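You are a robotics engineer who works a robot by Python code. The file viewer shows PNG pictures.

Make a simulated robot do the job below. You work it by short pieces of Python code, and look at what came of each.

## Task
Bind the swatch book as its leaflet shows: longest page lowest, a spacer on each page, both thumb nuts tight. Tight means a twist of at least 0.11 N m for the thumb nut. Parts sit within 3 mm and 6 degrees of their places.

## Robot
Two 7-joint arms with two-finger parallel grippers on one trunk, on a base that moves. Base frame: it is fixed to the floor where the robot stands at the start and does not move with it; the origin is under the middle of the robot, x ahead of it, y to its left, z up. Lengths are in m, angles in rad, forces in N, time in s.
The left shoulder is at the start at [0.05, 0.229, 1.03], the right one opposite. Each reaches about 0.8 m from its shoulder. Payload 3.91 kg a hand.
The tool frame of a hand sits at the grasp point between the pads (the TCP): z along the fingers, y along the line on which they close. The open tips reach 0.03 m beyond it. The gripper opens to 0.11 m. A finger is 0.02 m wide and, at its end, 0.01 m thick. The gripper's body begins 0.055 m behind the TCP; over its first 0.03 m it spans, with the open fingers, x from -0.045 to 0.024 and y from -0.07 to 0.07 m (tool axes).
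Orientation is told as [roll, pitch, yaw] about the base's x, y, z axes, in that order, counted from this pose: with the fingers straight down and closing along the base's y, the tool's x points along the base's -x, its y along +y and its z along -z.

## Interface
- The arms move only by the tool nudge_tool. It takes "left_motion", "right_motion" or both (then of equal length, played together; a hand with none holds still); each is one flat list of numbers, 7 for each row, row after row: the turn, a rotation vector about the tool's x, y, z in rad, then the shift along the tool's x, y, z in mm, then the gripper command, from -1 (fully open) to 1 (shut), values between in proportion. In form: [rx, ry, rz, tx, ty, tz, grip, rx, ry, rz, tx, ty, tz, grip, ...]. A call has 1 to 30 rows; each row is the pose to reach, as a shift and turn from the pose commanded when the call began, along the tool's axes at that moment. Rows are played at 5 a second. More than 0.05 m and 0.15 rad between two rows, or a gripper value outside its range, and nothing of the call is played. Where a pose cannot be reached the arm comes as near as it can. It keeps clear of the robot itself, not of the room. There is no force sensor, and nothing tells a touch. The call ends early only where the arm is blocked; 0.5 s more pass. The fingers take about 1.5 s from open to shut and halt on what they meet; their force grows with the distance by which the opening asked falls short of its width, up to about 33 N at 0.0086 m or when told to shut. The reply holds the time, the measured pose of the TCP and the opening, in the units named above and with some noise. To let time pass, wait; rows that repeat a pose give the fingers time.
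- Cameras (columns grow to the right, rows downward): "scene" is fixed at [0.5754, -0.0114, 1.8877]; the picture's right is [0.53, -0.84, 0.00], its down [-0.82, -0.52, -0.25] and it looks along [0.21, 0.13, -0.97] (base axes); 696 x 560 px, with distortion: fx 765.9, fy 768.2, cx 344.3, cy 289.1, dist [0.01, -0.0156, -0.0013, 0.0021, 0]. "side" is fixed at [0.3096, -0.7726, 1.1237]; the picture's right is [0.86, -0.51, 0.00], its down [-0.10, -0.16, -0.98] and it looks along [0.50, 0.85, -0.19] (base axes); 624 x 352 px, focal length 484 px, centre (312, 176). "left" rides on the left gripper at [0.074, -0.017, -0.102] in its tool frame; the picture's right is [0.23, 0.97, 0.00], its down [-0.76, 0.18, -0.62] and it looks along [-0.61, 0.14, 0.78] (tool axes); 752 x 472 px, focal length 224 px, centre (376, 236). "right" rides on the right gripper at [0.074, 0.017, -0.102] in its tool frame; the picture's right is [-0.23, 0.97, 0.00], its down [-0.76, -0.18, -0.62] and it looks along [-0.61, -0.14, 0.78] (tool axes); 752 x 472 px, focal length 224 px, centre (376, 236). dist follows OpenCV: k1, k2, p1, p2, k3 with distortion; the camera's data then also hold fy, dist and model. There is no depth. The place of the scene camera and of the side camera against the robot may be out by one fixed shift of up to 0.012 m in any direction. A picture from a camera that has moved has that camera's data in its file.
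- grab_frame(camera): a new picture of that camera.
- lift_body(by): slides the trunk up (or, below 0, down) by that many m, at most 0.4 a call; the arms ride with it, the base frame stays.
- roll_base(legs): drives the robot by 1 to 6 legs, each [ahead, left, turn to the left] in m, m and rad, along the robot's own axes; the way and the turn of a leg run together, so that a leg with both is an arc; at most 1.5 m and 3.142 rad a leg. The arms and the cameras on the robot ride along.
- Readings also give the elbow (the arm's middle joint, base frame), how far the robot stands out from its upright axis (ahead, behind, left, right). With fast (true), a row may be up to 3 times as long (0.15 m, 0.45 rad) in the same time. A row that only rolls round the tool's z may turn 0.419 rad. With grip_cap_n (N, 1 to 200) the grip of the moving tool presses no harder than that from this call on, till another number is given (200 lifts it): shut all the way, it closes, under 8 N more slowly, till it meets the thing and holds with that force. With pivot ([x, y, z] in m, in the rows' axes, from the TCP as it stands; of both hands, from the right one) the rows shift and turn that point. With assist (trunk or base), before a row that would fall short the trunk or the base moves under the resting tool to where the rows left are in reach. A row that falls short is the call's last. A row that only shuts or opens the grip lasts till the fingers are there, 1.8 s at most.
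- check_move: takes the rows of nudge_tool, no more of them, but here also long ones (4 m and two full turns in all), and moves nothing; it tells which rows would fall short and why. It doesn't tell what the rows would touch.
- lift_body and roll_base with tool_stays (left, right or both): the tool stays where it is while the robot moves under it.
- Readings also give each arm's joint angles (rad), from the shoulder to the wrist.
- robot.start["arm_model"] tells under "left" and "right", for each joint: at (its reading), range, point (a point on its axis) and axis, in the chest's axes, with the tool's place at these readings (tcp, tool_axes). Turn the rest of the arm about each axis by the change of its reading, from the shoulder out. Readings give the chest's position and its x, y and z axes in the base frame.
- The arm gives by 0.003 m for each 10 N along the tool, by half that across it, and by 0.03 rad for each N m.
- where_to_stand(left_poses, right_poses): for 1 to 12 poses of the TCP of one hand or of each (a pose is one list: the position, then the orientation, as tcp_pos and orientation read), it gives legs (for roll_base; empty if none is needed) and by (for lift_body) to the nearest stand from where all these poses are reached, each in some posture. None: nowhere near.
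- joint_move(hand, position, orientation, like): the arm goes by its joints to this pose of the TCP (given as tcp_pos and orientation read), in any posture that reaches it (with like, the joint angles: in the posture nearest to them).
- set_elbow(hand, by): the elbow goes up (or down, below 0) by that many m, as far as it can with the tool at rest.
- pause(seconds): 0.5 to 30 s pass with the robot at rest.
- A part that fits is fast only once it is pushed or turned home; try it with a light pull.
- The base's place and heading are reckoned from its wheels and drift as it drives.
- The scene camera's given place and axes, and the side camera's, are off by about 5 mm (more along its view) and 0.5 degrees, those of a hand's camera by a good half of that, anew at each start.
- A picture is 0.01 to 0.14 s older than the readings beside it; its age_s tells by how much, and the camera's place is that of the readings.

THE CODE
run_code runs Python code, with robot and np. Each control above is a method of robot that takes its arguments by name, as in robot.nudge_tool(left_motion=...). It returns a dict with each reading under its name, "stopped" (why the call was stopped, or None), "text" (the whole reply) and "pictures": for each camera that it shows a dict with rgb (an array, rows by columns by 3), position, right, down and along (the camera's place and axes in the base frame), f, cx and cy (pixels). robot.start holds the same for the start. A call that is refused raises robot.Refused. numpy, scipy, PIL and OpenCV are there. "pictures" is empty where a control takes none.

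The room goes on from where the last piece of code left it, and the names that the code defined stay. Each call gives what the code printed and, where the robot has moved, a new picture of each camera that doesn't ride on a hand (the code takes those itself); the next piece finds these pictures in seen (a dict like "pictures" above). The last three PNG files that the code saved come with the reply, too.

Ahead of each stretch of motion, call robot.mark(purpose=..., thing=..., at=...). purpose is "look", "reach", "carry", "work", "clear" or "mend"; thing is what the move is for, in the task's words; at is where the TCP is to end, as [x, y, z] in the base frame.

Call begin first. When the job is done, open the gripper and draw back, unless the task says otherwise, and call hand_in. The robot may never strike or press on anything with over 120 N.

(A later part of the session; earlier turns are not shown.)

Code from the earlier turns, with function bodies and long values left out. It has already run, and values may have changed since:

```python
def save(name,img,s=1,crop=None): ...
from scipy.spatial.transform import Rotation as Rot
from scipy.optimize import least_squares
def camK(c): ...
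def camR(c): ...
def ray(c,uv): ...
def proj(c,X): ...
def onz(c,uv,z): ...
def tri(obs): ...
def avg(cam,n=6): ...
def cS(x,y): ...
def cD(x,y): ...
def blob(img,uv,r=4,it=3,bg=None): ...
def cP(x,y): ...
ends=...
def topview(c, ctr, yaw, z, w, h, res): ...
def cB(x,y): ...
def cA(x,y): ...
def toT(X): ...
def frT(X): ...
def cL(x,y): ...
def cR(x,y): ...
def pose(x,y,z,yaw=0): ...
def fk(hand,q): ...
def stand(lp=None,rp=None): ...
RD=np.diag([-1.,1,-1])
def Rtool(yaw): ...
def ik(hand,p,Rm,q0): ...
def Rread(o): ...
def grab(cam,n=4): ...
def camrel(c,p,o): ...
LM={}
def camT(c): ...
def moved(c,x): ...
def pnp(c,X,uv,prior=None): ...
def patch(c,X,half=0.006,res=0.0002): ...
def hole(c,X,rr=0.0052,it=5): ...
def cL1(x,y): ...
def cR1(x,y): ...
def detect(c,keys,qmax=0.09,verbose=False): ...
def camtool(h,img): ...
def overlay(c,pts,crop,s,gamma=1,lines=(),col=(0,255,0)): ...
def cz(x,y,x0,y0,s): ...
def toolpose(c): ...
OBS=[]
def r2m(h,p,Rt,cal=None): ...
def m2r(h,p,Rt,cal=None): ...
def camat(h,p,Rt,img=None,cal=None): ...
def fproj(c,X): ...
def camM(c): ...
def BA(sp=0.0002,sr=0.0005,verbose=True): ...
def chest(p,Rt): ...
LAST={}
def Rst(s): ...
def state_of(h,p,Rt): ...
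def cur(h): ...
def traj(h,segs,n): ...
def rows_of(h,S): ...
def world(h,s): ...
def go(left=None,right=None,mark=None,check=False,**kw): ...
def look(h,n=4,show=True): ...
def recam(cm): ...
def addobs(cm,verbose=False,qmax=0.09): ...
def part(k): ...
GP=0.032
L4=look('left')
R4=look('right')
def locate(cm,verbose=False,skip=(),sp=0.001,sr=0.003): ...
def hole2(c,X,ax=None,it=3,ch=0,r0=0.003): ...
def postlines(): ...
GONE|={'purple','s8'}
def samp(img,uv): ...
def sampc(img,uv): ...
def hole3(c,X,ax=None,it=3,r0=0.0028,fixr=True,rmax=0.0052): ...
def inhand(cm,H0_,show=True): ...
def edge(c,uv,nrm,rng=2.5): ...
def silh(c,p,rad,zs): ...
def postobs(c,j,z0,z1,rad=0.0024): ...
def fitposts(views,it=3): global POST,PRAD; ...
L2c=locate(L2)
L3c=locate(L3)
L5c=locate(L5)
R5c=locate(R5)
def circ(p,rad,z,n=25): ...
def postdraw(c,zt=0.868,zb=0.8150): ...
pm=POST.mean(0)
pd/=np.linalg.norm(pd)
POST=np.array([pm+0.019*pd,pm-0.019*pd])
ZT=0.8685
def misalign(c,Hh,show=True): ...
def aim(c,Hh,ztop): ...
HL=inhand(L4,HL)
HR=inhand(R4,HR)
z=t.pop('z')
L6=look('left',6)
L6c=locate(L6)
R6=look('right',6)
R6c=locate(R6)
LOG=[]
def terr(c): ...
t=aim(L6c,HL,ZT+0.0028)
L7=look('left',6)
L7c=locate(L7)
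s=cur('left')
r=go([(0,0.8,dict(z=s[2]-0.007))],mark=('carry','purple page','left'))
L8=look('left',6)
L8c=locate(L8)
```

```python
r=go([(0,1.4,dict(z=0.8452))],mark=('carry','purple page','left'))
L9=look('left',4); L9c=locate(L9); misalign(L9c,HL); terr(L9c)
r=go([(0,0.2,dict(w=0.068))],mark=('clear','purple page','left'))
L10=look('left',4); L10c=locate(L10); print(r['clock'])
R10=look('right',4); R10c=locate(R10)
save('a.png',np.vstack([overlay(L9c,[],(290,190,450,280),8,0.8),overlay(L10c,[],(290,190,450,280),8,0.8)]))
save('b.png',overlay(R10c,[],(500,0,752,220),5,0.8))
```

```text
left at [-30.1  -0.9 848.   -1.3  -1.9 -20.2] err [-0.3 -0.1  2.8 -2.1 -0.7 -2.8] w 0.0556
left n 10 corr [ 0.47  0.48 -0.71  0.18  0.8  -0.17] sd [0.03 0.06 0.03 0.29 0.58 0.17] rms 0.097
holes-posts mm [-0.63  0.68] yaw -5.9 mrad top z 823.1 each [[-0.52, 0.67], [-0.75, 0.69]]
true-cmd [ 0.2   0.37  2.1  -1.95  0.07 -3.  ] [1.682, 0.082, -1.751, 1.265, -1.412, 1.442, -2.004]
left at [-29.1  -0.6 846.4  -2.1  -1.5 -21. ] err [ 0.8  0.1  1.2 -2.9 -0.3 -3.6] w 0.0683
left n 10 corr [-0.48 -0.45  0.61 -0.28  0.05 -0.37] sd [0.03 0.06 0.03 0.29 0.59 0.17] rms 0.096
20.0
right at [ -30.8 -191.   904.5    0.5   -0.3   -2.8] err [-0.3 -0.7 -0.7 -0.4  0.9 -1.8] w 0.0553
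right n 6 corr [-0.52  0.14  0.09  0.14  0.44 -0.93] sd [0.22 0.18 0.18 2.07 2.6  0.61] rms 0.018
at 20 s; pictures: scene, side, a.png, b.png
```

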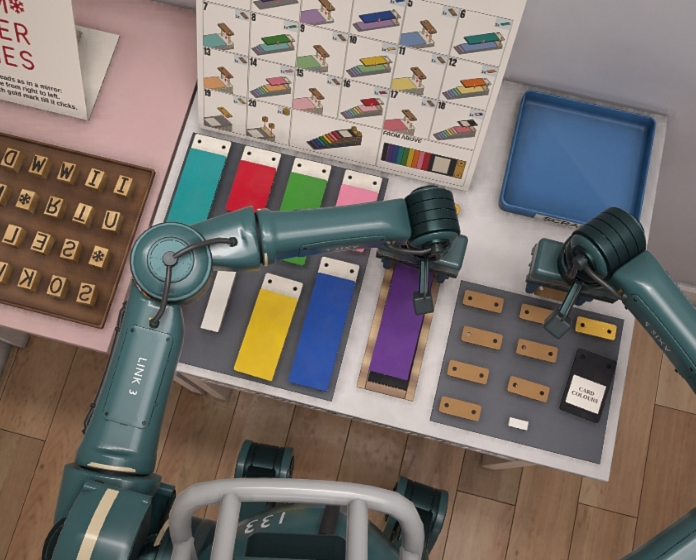

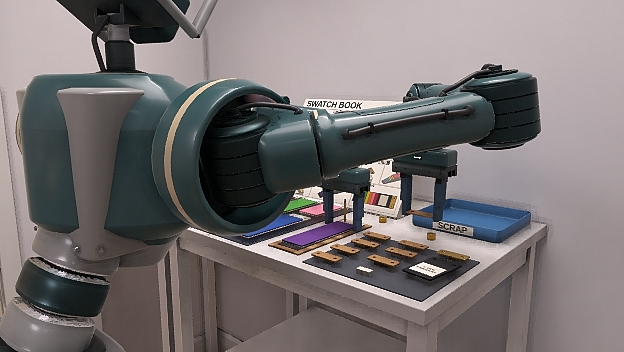

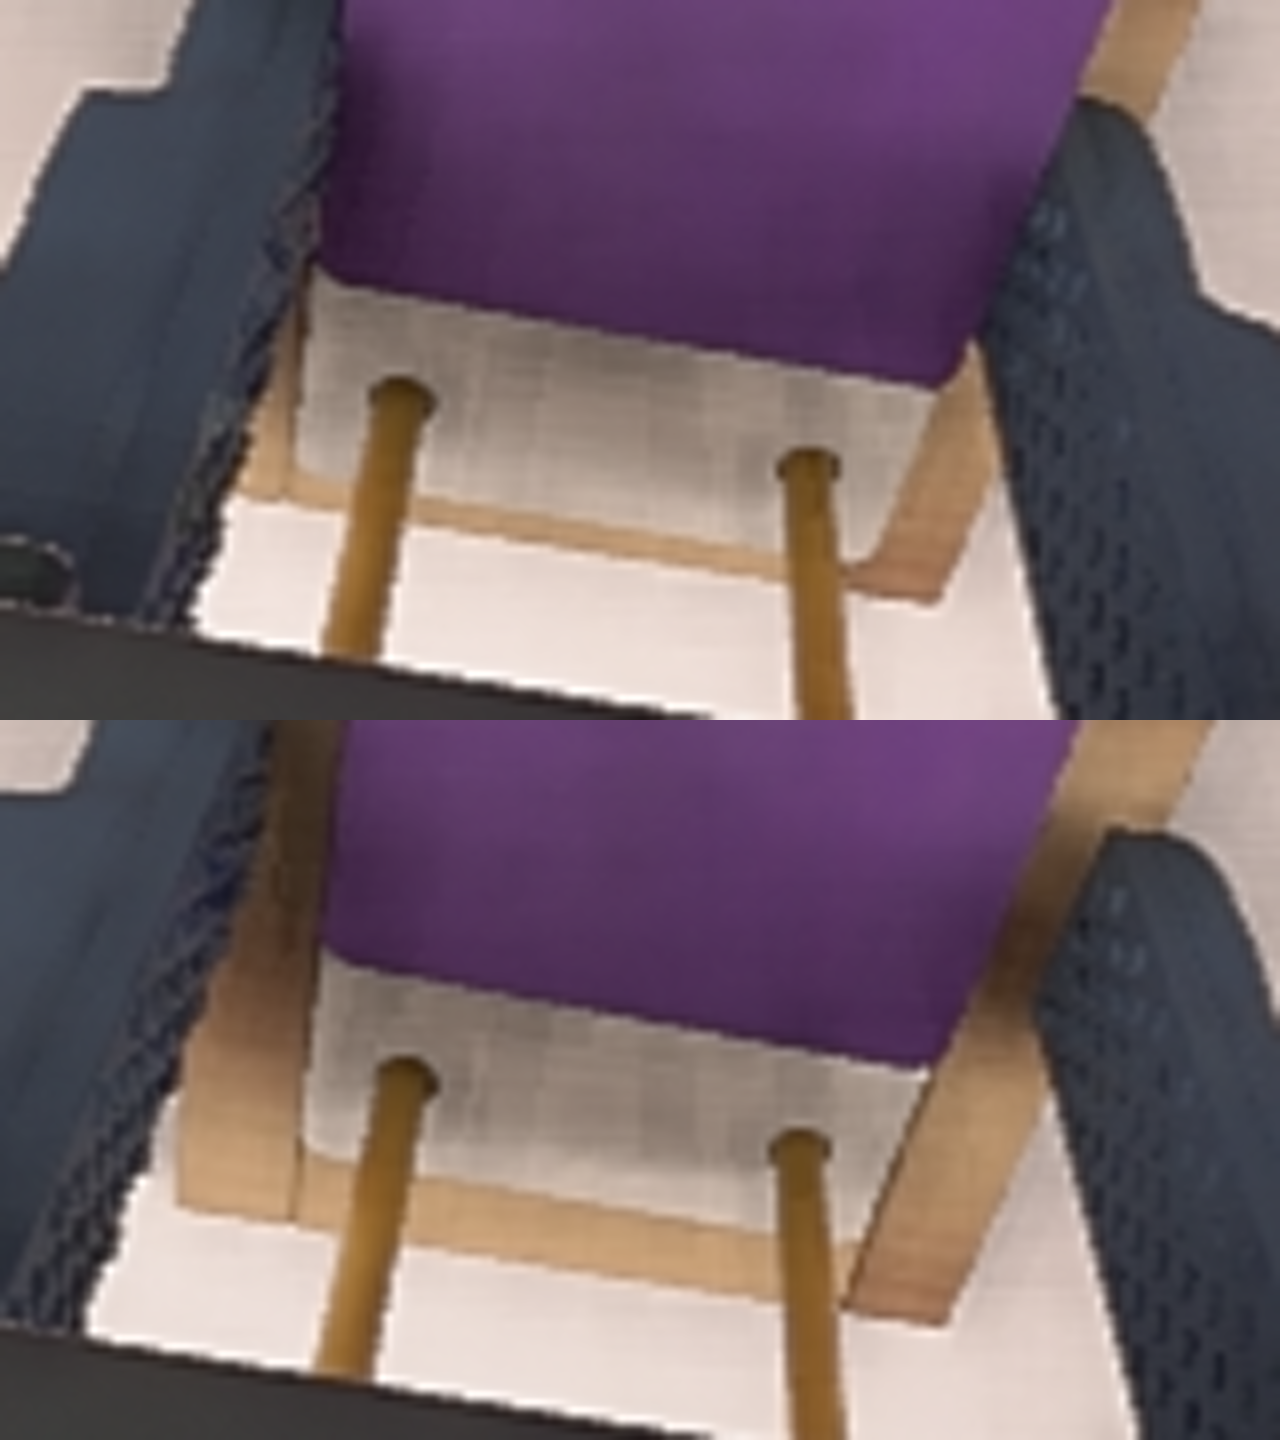

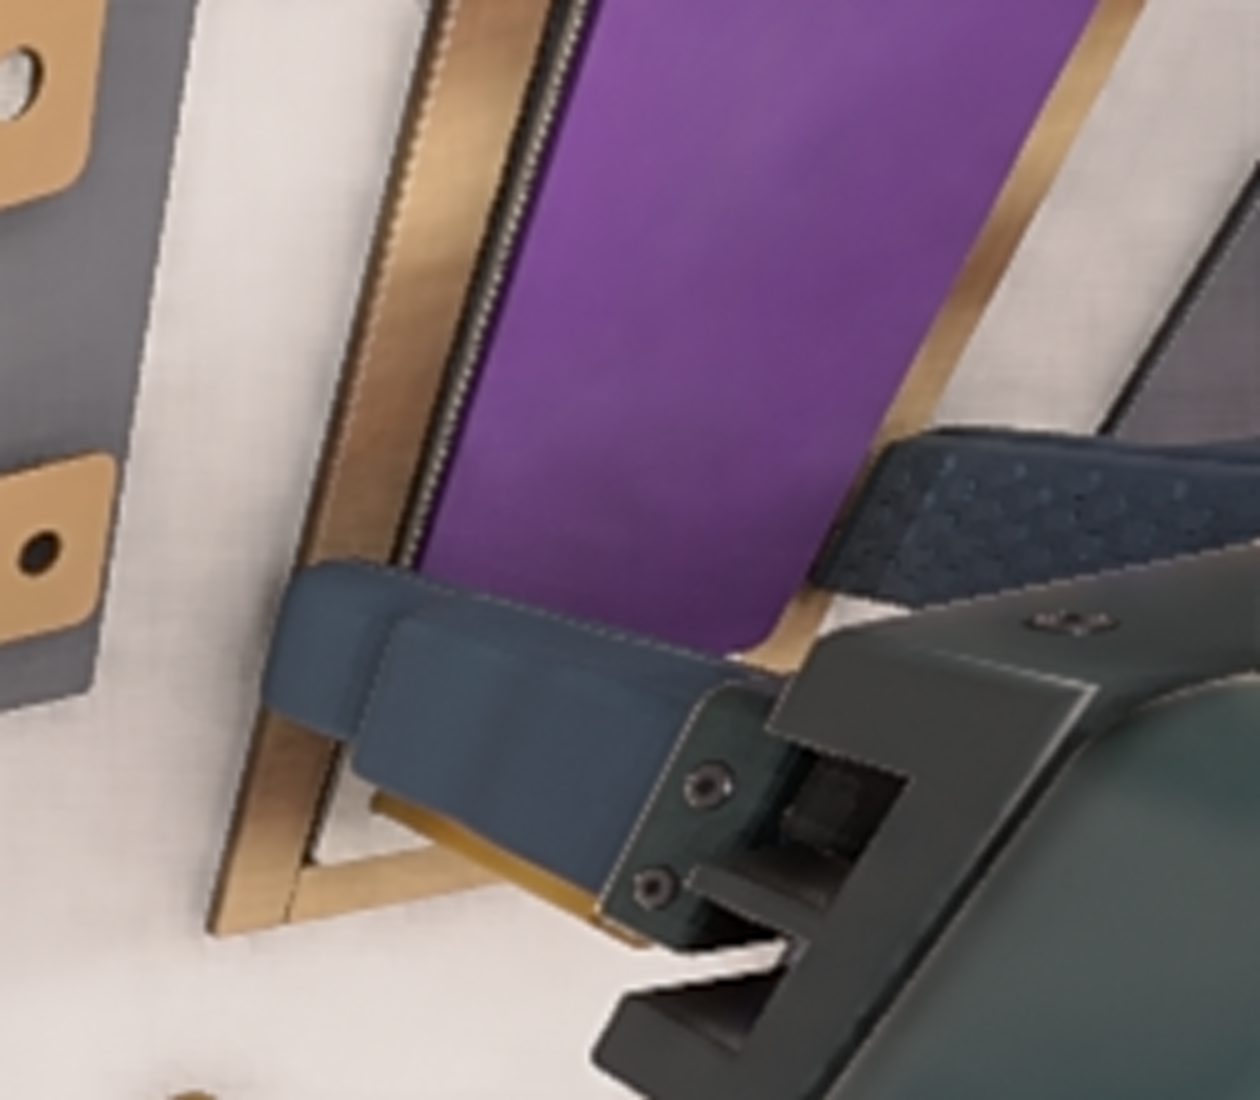

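```python
def overposts(h,Hh,ztop,ff):
    "nominal commanded state for holes over the posts, less the arrival error ff"
    pd=POST[0]-POST[1]; X=Hh@RD.T; d=X[0]-X[1]; yaw=np.arctan2(pd[1],pd[0])-np.arctan2(d[1],d[0])
    m=Rot.from_euler('z',yaw).as_matrix()@X.mean(0); p=np.r_[POST.mean(0),ztop]-m
    return dict(x=p[0]-ff[0],y=p[1]-ff[1],z=p[2]-ff[2],yaw=yaw-ff[5],rx=0,ry=0)
def stacktop(c,z0):
    "height of the top face around the posts, from the near rim of its holes"
    out=[]
    for p in POST:
        v=p-c['position'][:2]; v/=np.linalg.norm(v); X=np.array([[*(p-v*0.0027),z0],[*(p-v*0.0027),z0+0.001]]); uv=fproj(c,X); t=uv[1]-uv[0]; sc=np.linalg.norm(t)
        off,g=edge(c,uv[:1],(t/sc)[None],2.5); out.append(z0*1e3+off[0]/sc)
    return np.round(out,2)
print('page top',stacktop(L10c,0.8168), 'held',stacktop(L9c,0.8231))
FF={'left':np.array([0.0008,-0.0004,-0.0005,0,0,0.]),'right':np.zeros(6)}
t=overposts('right',HR,ZT+0.0055,FF['right']); z=t.pop('z'); print(t,z)
lseg=[(0,0.8,dict(z=0.875)),(0.4,1.6,dict(x=-0.088,y=0.185,yaw=0,rx=0,ry=0))]
rseg=[(0.6,1.8,t),(2.0,0.6,dict(z=z))]
r=go(lseg,rseg,mark=('carry','first spacer','right'))
R11=look('right',6); R11c=locate(R11); misalign(R11c,HR); terr(R11c); inhand(R11,HR)
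L11=look('left',4); L11c=locate(L11); terr(L11c)
save('a.png',np.vstack([overlay(R11c,list(LM.values()),(0,0,752,300),1.8),overlay(R11c,[],(300,150,450,240),1353/150,0.8,postdraw(R11c))[:,:1353]]) if False else overlay(R11c,list(LM.values()),(0,0,752,300),1.8))
save('b.png',overlay(R11c,[],(300,150,450,240),9,0.8,postdraw(R11c)))
```

```text
page top [816.47 815.88] held [822.58 822.07]
{'x': np.float64(0.0017149303298570036), 'y': np.float64(-0.0010213250059893893), 'yaw': np.float64(-0.005274180945783247), 'rx': 0, 'ry': 0} 0.8973
right at [  1.7  -1.4 897.8   0.6  -0.6  -3.4] err [ 0.  -0.4  0.5  0.6 -0.6  1.9] w 0.0553
right n 14 corr [ 0.48  0.36 -0.56  0.49 -0.49 -0.11] sd [0.06 0.06 0.03 0.41 0.8  0.13] rms 0.092
holes-posts mm [0.51 0.01] yaw 1.8 mrad top z 873.9 each [[0.48, -0.01], [0.55, 0.03]]
true-cmd [ 0.49 -0.02 -0.11  1.14 -1.07  1.79] [1.74, 0.223, -1.698, 1.258, -1.388, 1.536, -2.108]
right holes in tool [ 0.12 -0.23 23.3 ] sp 37.52 yaw -17.8 mrad [(0.52, 6.11, 36), (0.64, 5.05, 36)]
left at [-86.3 183.6 876.8   0.1   3.   -3.5] err [ 1.7 -1.4  1.8  0.1  3.  -3.5] w 0.0682
left n 5 corr [-0.04  0.52 -0.86 -0.04  0.96 -0.94] sd [0.15 0.09 0.1  0.93 2.77 0.48] rms 0.045
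true-cmd [ 1.68 -0.92  0.97  0.07  3.95 -4.46] [1.778, 0.705, -1.763, 1.857, -1.433, 1.475, -2.023]
at 23 s; pictures: scene, side, a.png, b.png
```

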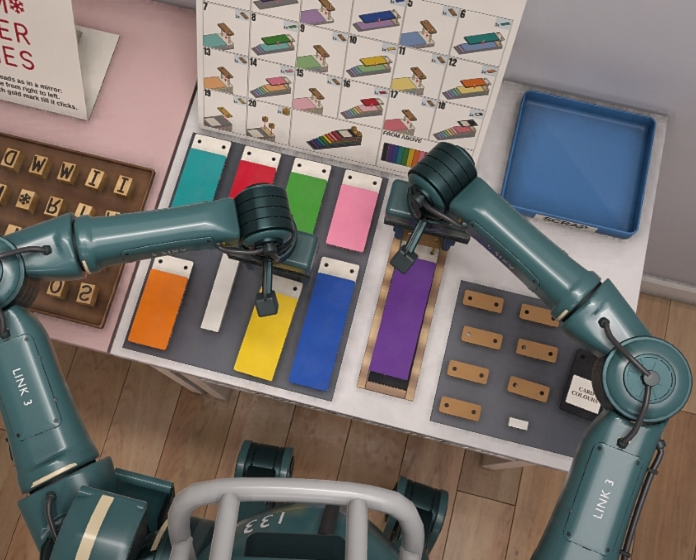

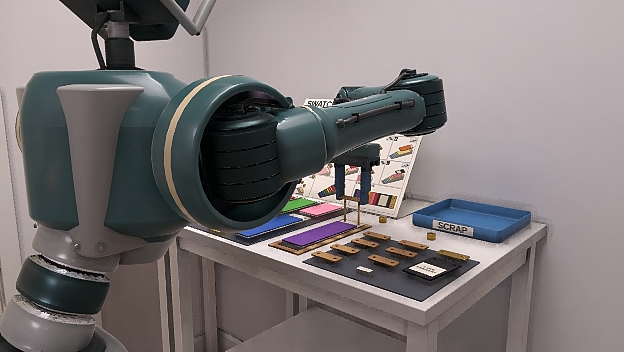

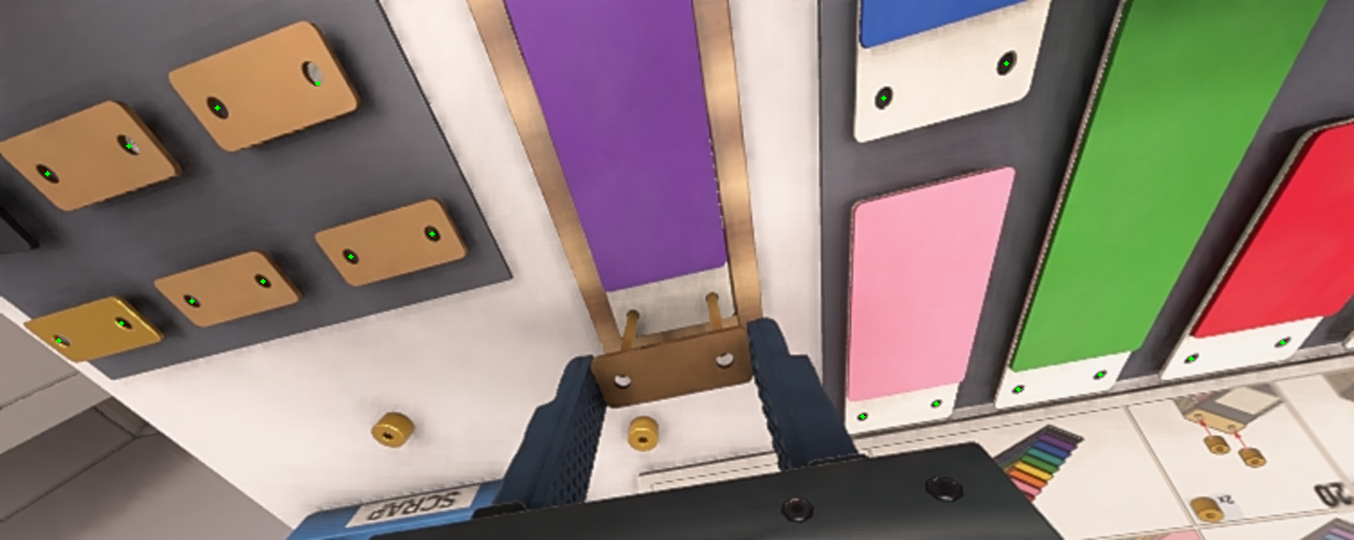

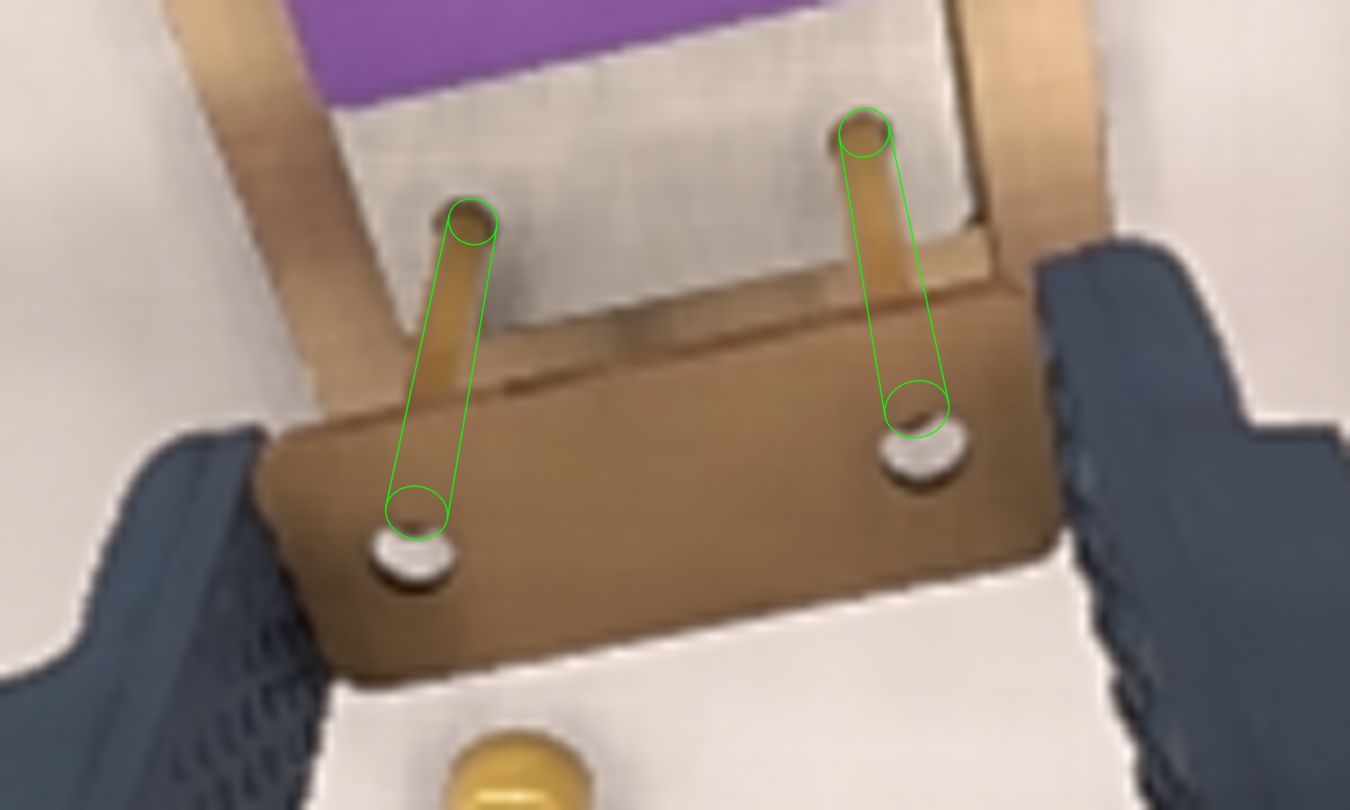

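```python
POST0=POST.copy()
def refit(views,apply=True,rad=0.00235):
    global POST
    P0=POST.copy()
    for _ in range(3):
        ob=[o for c,j,z0,z1 in views for o in postobs(c,j,z0,z1,rad)]
        mk=lambda x: P0+x[:2]+np.array([[-1,0],[1,0]])*x[2]
        def f(x,per=False):
            Pn=mk(x); e=[((fproj(c,silh(c,Pn[j],rad+x[3],zs)[si])-uv)@n) for c,j,si,zs,uv,n in ob if len(zs)]
            return e if per else np.concatenate([a/np.sqrt(len(a))*3 for a in e]+[x*np.array([200,200,3000,1000])])
        s=least_squares(f,np.zeros(4),x_scale=1e-3,loss='soft_l1',f_scale=0.2); POST=mk(s.x)
    print('post shift',np.round(s.x*1e3,2),'->',np.round(POST.mean(0)*1e3,2),[round(float(np.median(a)),2) for a in f(s.x,True)])
    if not apply: POST=P0
refit([(R11c,0,0.823,0.84),(R11c,1,0.823,0.84)],False)
refit([(L11c,0,0.825,0.85),(L11c,1,0.825,0.85)],False)
refit([(L10c,0,0.821,0.84),(L10c,1,0.821,0.84)],False)
refit([(R11c,0,0.823,0.84),(R11c,1,0.823,0.84),(L11c,0,0.825,0.85),(L11c,1,0.825,0.85)],False)
save('a.png',overlay(L11c,[],(0,150,200,290),7,0.8,postdraw(L11c)))
```

```text
post shift [ 0.14 -0.61 -0.01  0.05] -> [ 2.26 -2.06] [-0.09, 0.02, 0.11, -0.13]
post shift [ 0.04 -0.9   0.03  0.01] -> [ 2.15 -2.35] [0.03, 0.01, -0.0, 0.01]
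post shift [-0.01 -0.61  0.    0.01] -> [ 2.11 -2.06] [-0.05, 0.04, -0.01, 0.0]
post shift [-0.24 -0.59  0.08  0.01] -> [ 1.87 -2.03] [-0.09, -0.02, 0.27, 0.02, 0.0, 0.0, -0.01, -0.02]
at 23 s; pictures: a.png
```

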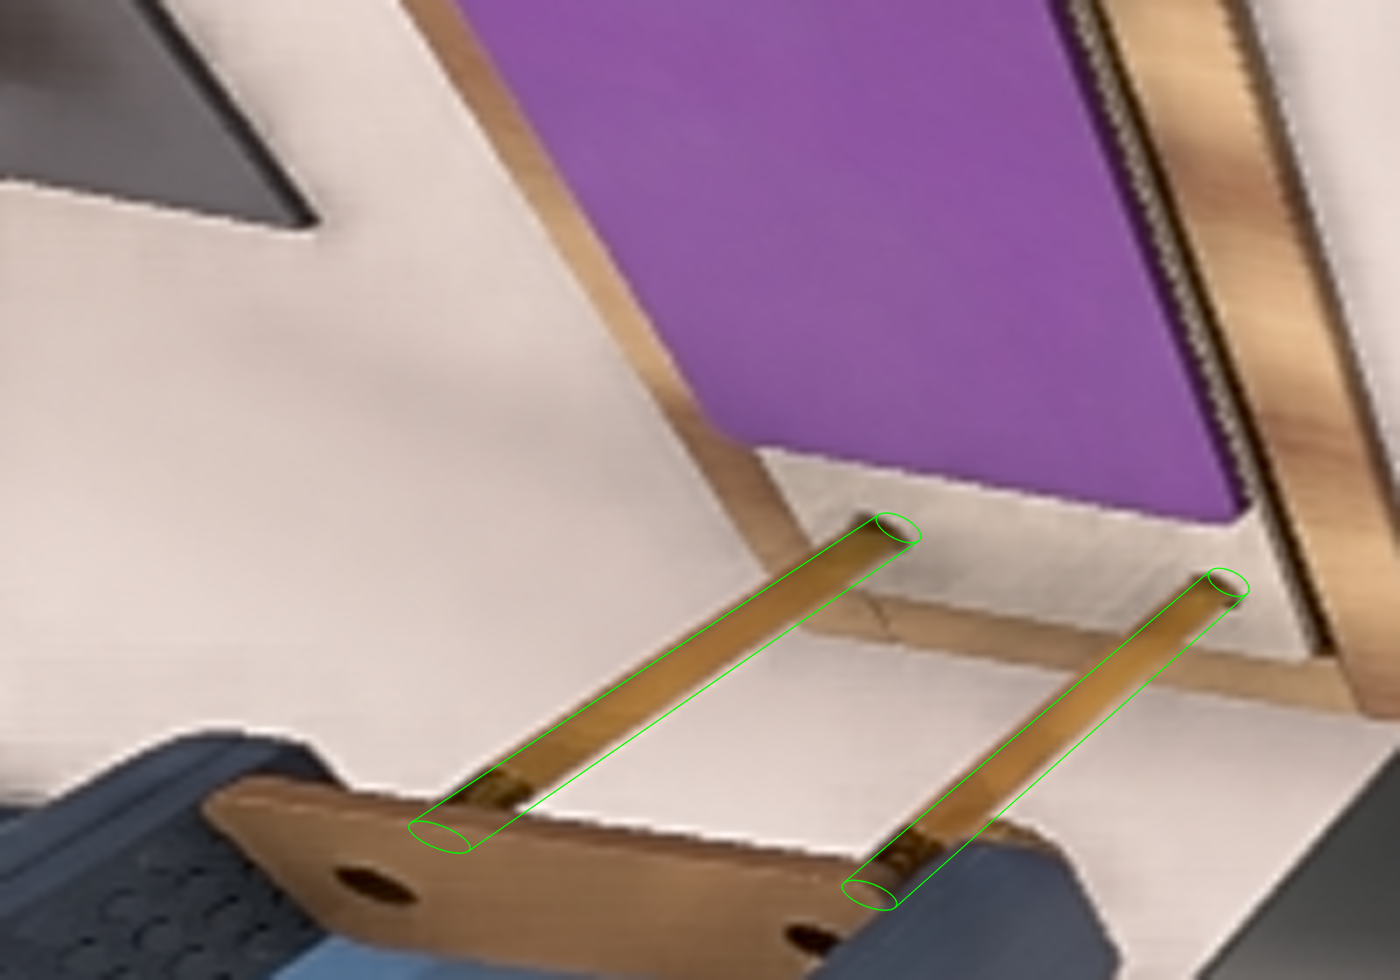

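```python
refit([(R11c,0,0.823,0.84),(R11c,1,0.823,0.84),(L11c,0,0.825,0.85),(L11c,1,0.825,0.85)])
CROP={'left':(300,205,440,275),'right':(305,160,445,235)}
def start_on(h,c,Hh,thing,depth=0.004):
    t=aim(c,Hh,ZT-depth); z=t.pop('z'); s=cur(h)
    if abs(t['yaw']-s[5])<0.006: 
        e,ey,Xm=misalign(c,Hh,False); t=dict(x=s[0]-e[0],y=s[1]-e[1])
    go(**{h:[(0,0.4,t),(0.2,1.0,dict(z=z))]},mark=('carry',thing,h))
    c2=locate(look(h,4,False)); misalign(c2,Hh); terr(c2); return c2
R12c=start_on('right',R11c,HR,'first spacer')
save('a.png',overlay(R12c,[],CROP['right'],6,0.8))
```

```text
post shift [-0.24 -0.59  0.08  0.01] -> [ 1.87 -2.03] [-0.09, -0.02, 0.27, 0.02, 0.0, 0.0, -0.01, -0.02]
holes-posts mm [0.76 0.6 ] yaw -2.3 mrad top z 873.9 each [[0.8, 0.58], [0.72, 0.61]]
right n 13 corr [ 0.01 -0.37 -0.48  0.28 -0.12  0.34] sd [0.05 0.06 0.03 0.39 0.74 0.13] rms 0.061
holes-posts mm [0.64 0.21] yaw -1.9 mrad top z 865.0 each [[0.68, 0.19], [0.6, 0.22]]
true-cmd [ 1.15  0.2   0.42  0.67 -0.04  2.15] [1.726, 0.225, -1.705, 1.262, -1.396, 1.522, -2.105]
at 24 s; pictures: scene, side, a.png
```

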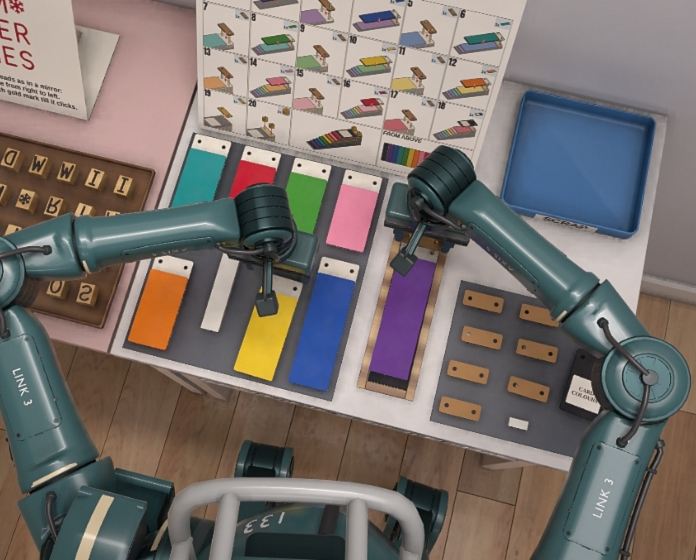

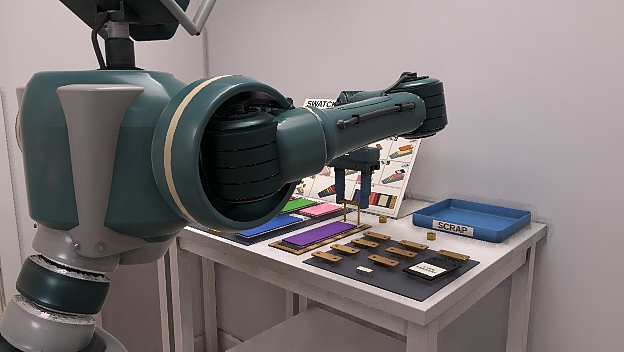

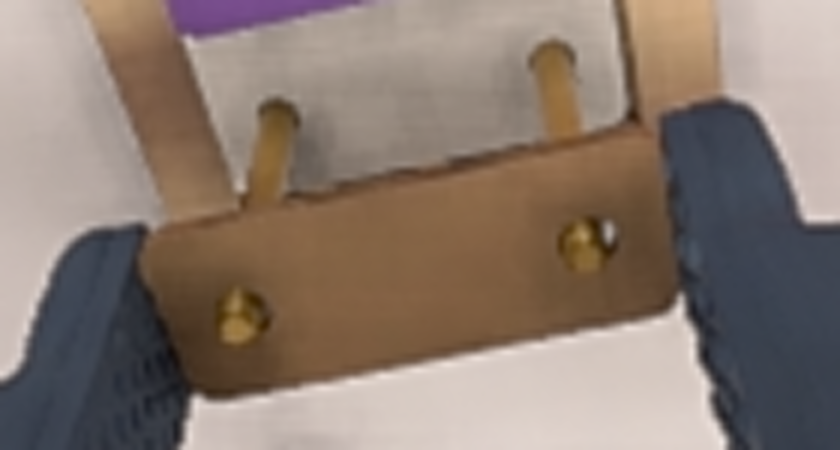

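```python
def postobs(c,j,z0,z1,rad=0.0024):
    zs=np.arange(z0,z1,0.001); ax=fproj(c,np.c_[np.tile(POST[j],(len(zs),1)),zs])
    ok=(ax[:,0]>10)&(ax[:,0]<742)&(ax[:,1]>10)&(ax[:,1]<460)&((np.array([*POST[j],0.85])-c['position'])@c['along']>0.03)
    if ok.sum()<4: return []
    col=sampc(c['rgb'],ax[ok]); good=(col[:,0]>60)&((col[:,0]-col[:,2])/col[:,0]>0.55)&(col[:,1]/col[:,0]>0.55)&(col[:,1]/col[:,0]<0.85)
    zs=zs[ok][good]
    if len(zs)<4: return []
    E=[]
    for X in silh(c,POST[j],rad,zs):
        uv=fproj(c,X); t=uv[-1]-uv[0]; t/=np.linalg.norm(t); n=np.array([-t[1],t[0]])
        off,g=edge(c,uv,np.tile(n,(len(uv),1)),2.0); E.append((uv+off[:,None]*n,off,g,n))
    k=(E[0][2]>25)&(E[1][2]>25)&(np.abs(E[0][1]-E[1][1])<0.9)
    if k.sum()<4: return []
    return [(c,j,si,zs[k],E[si][0][k],E[si][3]) for si in(0,1)]
def refit(cams,z0,apply=True,rad=0.00235):
    global POST
    P0=POST.copy()
    for _ in range(3):
        ob=[o for c in cams for j in(0,1) for o in postobs(c,j,z0,0.865,rad)]
        mk=lambda x: P0+x[:2]+np.array([[-1,0],[1,0]])*x[2]
        def f(x,per=False):
            Pn=mk(x); e=[((fproj(c,silh(c,Pn[j],rad+x[3],zs)[si])-uv)@n) for c,j,si,zs,uv,n in ob]
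            return e if per else np.concatenate([a/np.sqrt(max(len(a),12))*3 for a in e]+[x*np.array([600,300,6000,1000])])
        s=least_squares(f,np.zeros(4),x_scale=1e-3,loss='soft_l1',f_scale=0.2); POST=mk(s.x)
    print('post shift',np.round(s.x*1e3,2),'->',np.round(POST.mean(0)*1e3,2),[(o[0]['cam'][0],o[1],len(a),round(float(np.median(a)),2)) for o,a in zip(ob,f(s.x,True))])
    if not apply: POST=P0
TOP=0.8165
def set_down(h,c,Hh,thick,thing,gap=0.0007):
    global TOP
    X=c['tp']+Hh@c['tR'].T; s=cur(h); off=c['tp'][2]-X[:,2].mean()
    ztrue=max(0.8448,TOP+thick+gap+off); z=ztrue+ (s[2]-c['tp'][2])
    T=0.2*np.ceil((s[2]-z)/0.035/0.2+1)
    go(**{h:[(0,T,dict(z=z))]},mark=('carry',thing,h))
    c1=locate(look(h,3,False)); misalign(c1,Hh); terr(c1)
    go(**{h:[(0,0.2,dict(w=0.068))]},mark=('clear',thing,h))
    c2=locate(look(h,4,False)); TOP+=thick; print('top expected %.1f seen'%(TOP*1e3),stacktop(c2,TOP)); return c1,c2
R13c,R14c=set_down('right',R12c,HR,0.0022,'first spacer')
L14c=locate(look('left',4,False))
refit([R14c,L14c],TOP+0.005)
save('a.png',np.hstack([overlay(R13c,[],CROP['right'],5,0.8),overlay(R14c,[],CROP['right'],5,0.8)]))
save('b.png',overlay(L14c,[],(0,170,200,290),5,0.8))
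```

```text
right n 8 corr [-0.62 -0.23 -0.44  0.11 -1.58  0.53] sd [0.03 0.06 0.03 0.48 1.03 0.16] rms 0.095
holes-posts mm [-0.39 -0.17] yaw -1.2 mrad top z 825.6 each [[-0.37, -0.19], [-0.42, -0.15]]
true-cmd [ 0.02 -0.3   4.48  5.97 -4.01  2.85] [1.66, 0.23, -1.733, 1.278, -1.445, 1.454, -2.096]
right n 7 corr [-0.17 -0.52 -0.41  0.3   0.15 -0.25] sd [0.03 0.06 0.03 0.49 0.98 0.19] rms 0.087
top expected 818.7 seen [819.79 819.38]
left n 5 corr [-0.22  0.44 -0.88  0.18 -0.11 -1.18] sd [0.14 0.09 0.1  0.93 2.73 0.48] rms 0.04
post shift [ 0.11  1.42 -0.    0.02] -> [ 1.98 -0.62] [('r', 0, 20, 0.02), ('r', 0, 20, -0.03), ('r', 1, 17, 0.12), ('r', 1, 17, -0.03), ('l', 0, 27, -0.11), ('l', 0, 27, 0.09), ('l', 1, 31, -0.02), ('l', 1, 31, -0.02)]
at 27 s; pictures: scene, side, a.png, b.png
```

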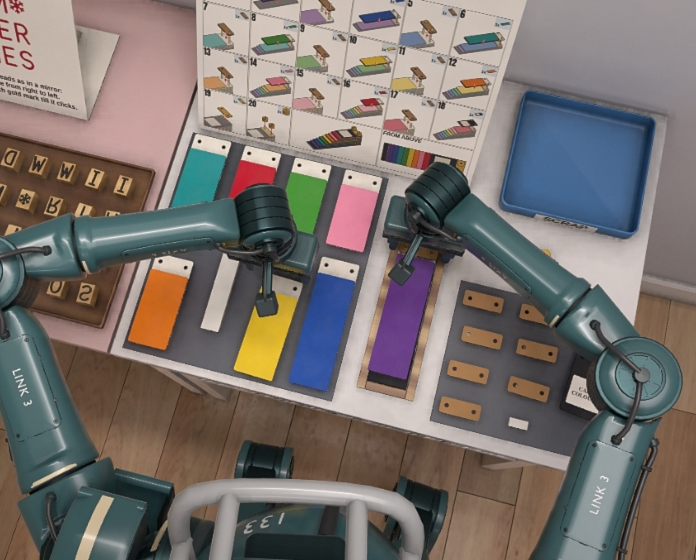

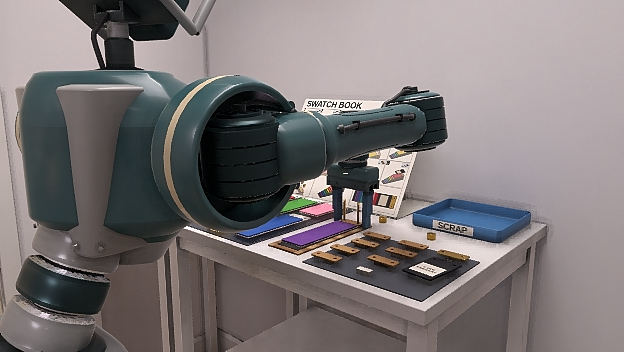

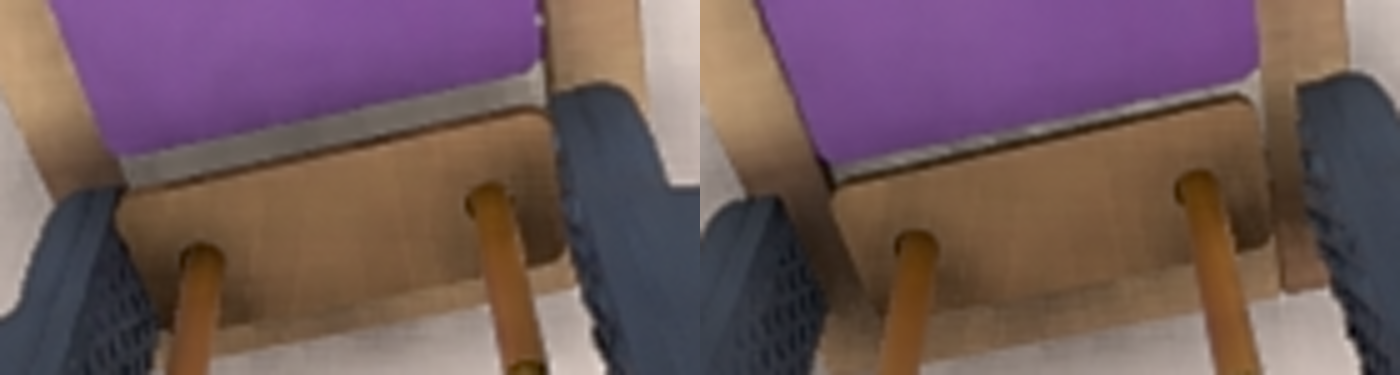

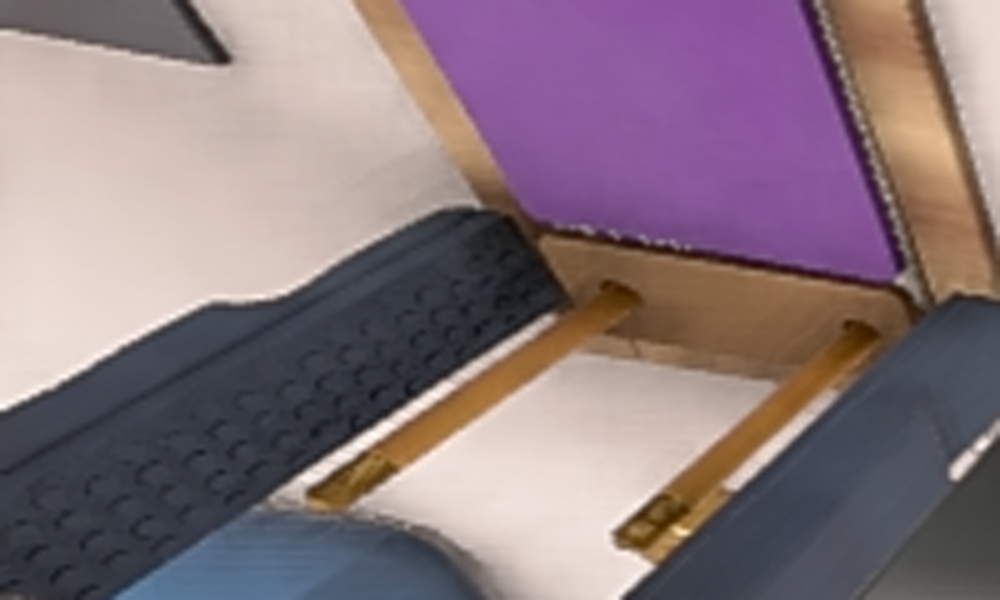

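```python
print('before',R13c['tp'],'after',R14c['tp'],cur('right')); terr(R14c)
def fingerlines(c,w):
    ls=[]
    for s in(1,-1):
        Q=np.array([[0.0095,s*w/2,0.01],[0.0095,s*w/2,0.0297],[-0.0095,s*w/2,0.0297],[-0.0095,s*w/2,0.01]]); ls.append(c['tp']+Q@c['tR'].T)
    return ls
def rect(x0,x1,y0,y1,z): return np.array([[x0,y0,z],[x1,y0,z],[x1,y1,z],[x0,y1,z],[x0,y0,z]])
pm=POST.mean(0)
ls=fingerlines(R14c,0.068)+[rect(pm[0]-0.011,pm[0]+0.011,pm[1]-0.028,pm[1]+0.028,0.8192)]
save('a.png',overlay(L14c,[],(70,195,200,255),10,0.6,ls))
ls=fingerlines(R14c,0.068)+[rect(pm[0]-0.011,pm[0]+0.011,pm[1]-0.028,pm[1]+0.028,0.8192)]
save('b.png',overlay(R14c,[],(305,165,445,235),9,0.6,ls))
```

```text
before [ 0.001  -0.0019  0.8489] after [ 0.0011 -0.0019  0.8469] [ 0.001  -0.0016  0.8444  0.      0.     -0.0053  0.068 ]
true-cmd [ 0.16 -0.33  2.48 -0.12 -1.69  3.31] [1.658, 0.227, -1.737, 1.272, -1.445, 1.457, -2.098]
at 27 s; pictures: a.png, b.png
```

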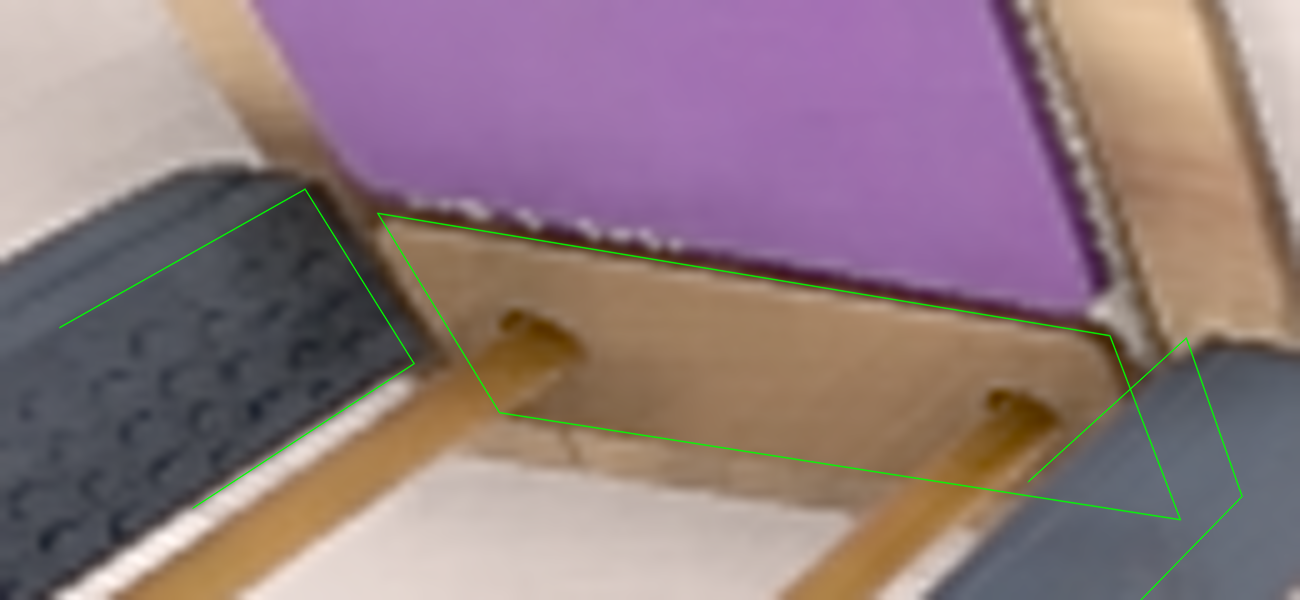

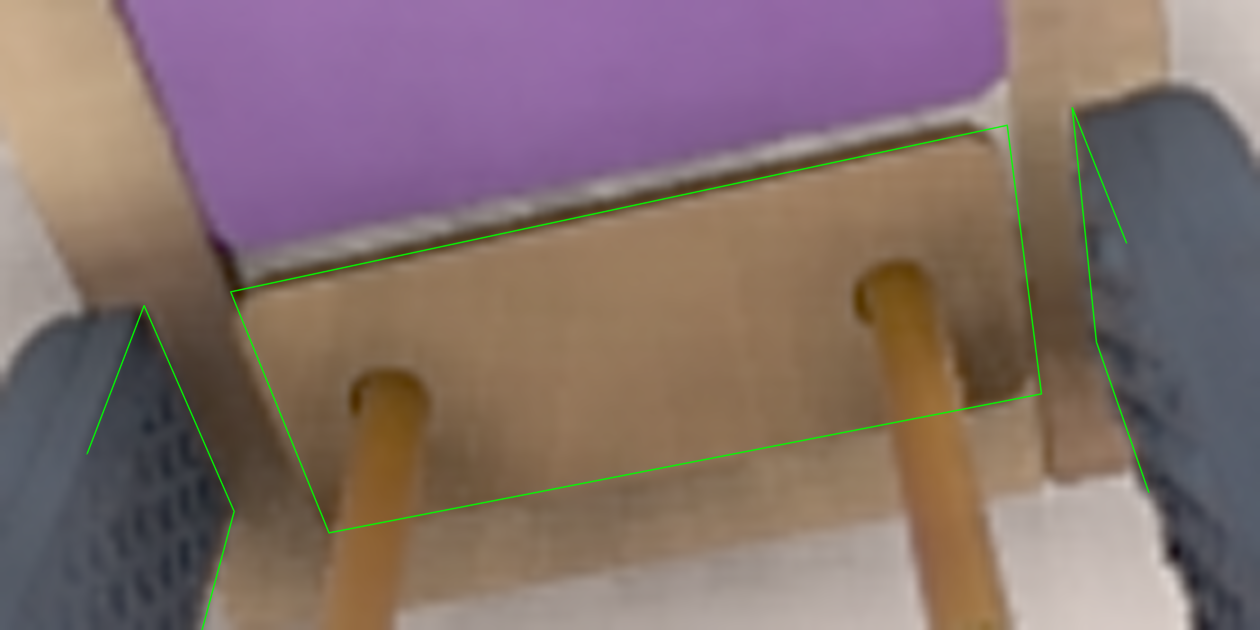

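```python
TOP=0.8192; TIP=0.032; GZ=0.026
SPACERS=['s4','s7','s3','s6','s5','s2','s1']; PAGES=['blue','teal','green','yellow','orange','pink','red']
HELD={'left':None,'right':None}; NAME={'left':None,'right':None}
def dense(h,segs,n):
    S=np.vstack([cur(h),traj(h,segs,n)]) if segs else np.tile(cur(h),(n+1,1)); t=np.linspace(0,n,n*5+1)
    return np.stack([np.interp(t,np.arange(n+1),S[:,i]) for i in range(7)],1)
def safe(left,right):
    n=int(np.ceil(max(t0+T for s in(left,right) if s for t0,T,_ in s)/0.2-1e-6)); Dn={'left':dense('left',left,n),'right':dense('right',right,n)}; pm=POST.mean(0)
    d=Dn['left']-Dn['right']; sep=np.maximum(d[:,1]-0.155,np.abs(d[:,0])-0.2).min(); assert sep>0,('hands',sep)
    for h,S in Dn.items():
        for s in S:
            w=max(s[6],0.056) if HELD[h] is not None else s[6]; zt=s[2]-TIP
            for sg in(1,-1):
                y0,y1=sorted([s[1]+sg*w/2,s[1]+sg*(w/2+0.017)])
                for p in POST:
                    dx=max(abs(p[0]-s[0])-0.011,0); dy=max(y0-p[1],p[1]-y1,0)
                    assert not(np.hypot(dx,dy)<0.0055 and zt<ZT+0.002),(h,'finger-post',s)
                assert not(-0.21<s[0]<0.025 and y1>pm[1]-0.03 and y0<pm[1]+0.03 and zt<TOP+0.003 and HELD[h] is None),(h,'finger-stack',s)
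            if HELD[h] is not None:
                hx=s[0]-HELD[h][:,0].mean(); zb=s[2]-HELD[h][:,2].mean()-0.0035
                assert not(hx>pm[0]-0.018 and abs(s[1]-pm[1])<0.054 and zb<ZT+0.001),(h,'part-post',s)
def dur(d,v=0.135,lo=0.8): return max(lo,0.2*np.ceil(d/v/0.2))
def grasp_state(k):
    c_,a=part(k); g=GP if k in ends else 0.0
    return dict(x=c_[0]-g*np.cos(a),y=c_[1]-g*np.sin(a),z=c_[2]+GZ,yaw=a)
def segs_to_pick(h,k,t0=0.0):
    s=cur(h); g=grasp_state(k); atposts=abs(s[1])<0.02; T=dur(np.hypot(g['x']-s[0],g['y']-s[1])); segs=[]
    if atposts:
        zc=max(0.874,TOP+TIP+0.014); segs=[(0,0.6,dict(z=zc)),(0.2,T,dict(x=g['x'])),(0.6,max(0.8,T-0.4),dict(y=g['y'],yaw=g['yaw'],rx=0,ry=0))]; t1=0.6+max(0.8,T-0.4)
    elif np.hypot(g['x']-s[0],g['y']-s[1])>0.004: segs=[(t0,T,dict(x=g['x'],y=g['y'],yaw=g['yaw'],rx=0,ry=0))]; t1=t0+T
    else: segs=[(t0,0.4,dict(x=g['x'],y=g['y'],yaw=g['yaw'],rx=0,ry=0))]; t1=t0+0.2
    return segs+[(t1-0.2,1.0,dict(z=g['z']))]
def pick(kl,kr,tl=1.0):
    ks={h:k for h,k in(('left',kl),('right',kr)) if k}
    sg={h:segs_to_pick(h,k,tl if h=='left' else 0) for h,k in ks.items()}
    safe(sg.get('left'),sg.get('right')); h0=list(ks)[0]; thing=' and '.join((k+' page') if k in PAGES else {'cover':'front cover','brass':'brass plate'}.get(k,'spacer') for k in ks.values())
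    go(**sg,mark=('reach',thing,h0)); pre={}
    for h,k in ks.items():
        c=locate(look(h,4,False)); e=terr(c); pre[h]=(np.array([LM[(k,0)],LM[(k,1)]])-c['tp'])@c['tR']; print(k,'in tool',np.round(pre[h].mean(0)*1e3,1))
        assert abs(pre[h].mean(0)[1])<0.004 and 0.022<pre[h].mean(0)[2]<0.0285
        if len(c.get('det',{}))>=4: OBS.append(dict(hand=h,p=c['rp'],R=c['rR'],det=c['det']))
    go(**{h:[(0,0.2,dict(w=0.05))] for h in ks}); out={}
    for h,k in ks.items():
        GONE.add(k); c=look(h,6,False); H0_=pre[h].copy(); H0_[:,1]+=(0.0003 if h=='left' else -0.0004)-H0_[:,1].mean()
        HELD[h]=inhand(c,H0_); NAME[h]=k; out[h]=c; print('width',LAST['r'][h+'_width'])
    return out
def showheld(cs):
    ims=[]
    for h,c in cs.items():
        ct=camat(h,np.zeros(3),np.eye(3),c['rgb']); ims.append(overlay(ct,[],CROP[h],4.5,0.8,[circ(X,0.0028,X[2]) for X in HELD[h]])[:315])
    save('a.png',np.hstack(ims))
G1=pick('blue','s4'); showheld(G1)
```

```text
left n 5 corr [ 0.24  0.69  0.17 -1.69  0.44 -1.07] sd [0.12 0.35 0.06 0.97 2.97 0.65] rms 2.379
true-cmd [ 0.63  0.64  0.35 -1.64  2.43 -5.1 ] [1.737, 0.468, -1.778, 1.763, -1.447, 1.415, -1.881]
blue in tool [-31.4  -0.4  26.3]
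right n 3 corr [-1.26  0.13 -0.36 -1.12  1.49  1.87] sd [0.35 0.13 0.4  1.76 2.41 0.74] rms 0.021
true-cmd [ 0.59  0.85  0.03 -0.84  0.45 -2.15] [1.784, 0.77, -1.796, 2.316, -1.508, 1.412, -1.607]
s4 in tool [ 0.6 -0.8 26. ]
left holes in tool [-31.28   0.13  26.28] sp 38.06 yaw 5.8 mrad [(0.1, 5.49, 36), (0.08, 5.54, 36)]
width 0.0554
right holes in tool [ 0.61 -0.37 26.03] sp 37.98 yaw -0.3 mrad [(0.05, 5.69, 36), (0.05, 5.69, 36)]
width 0.0553
at 31 s; pictures: scene, side, a.png
```

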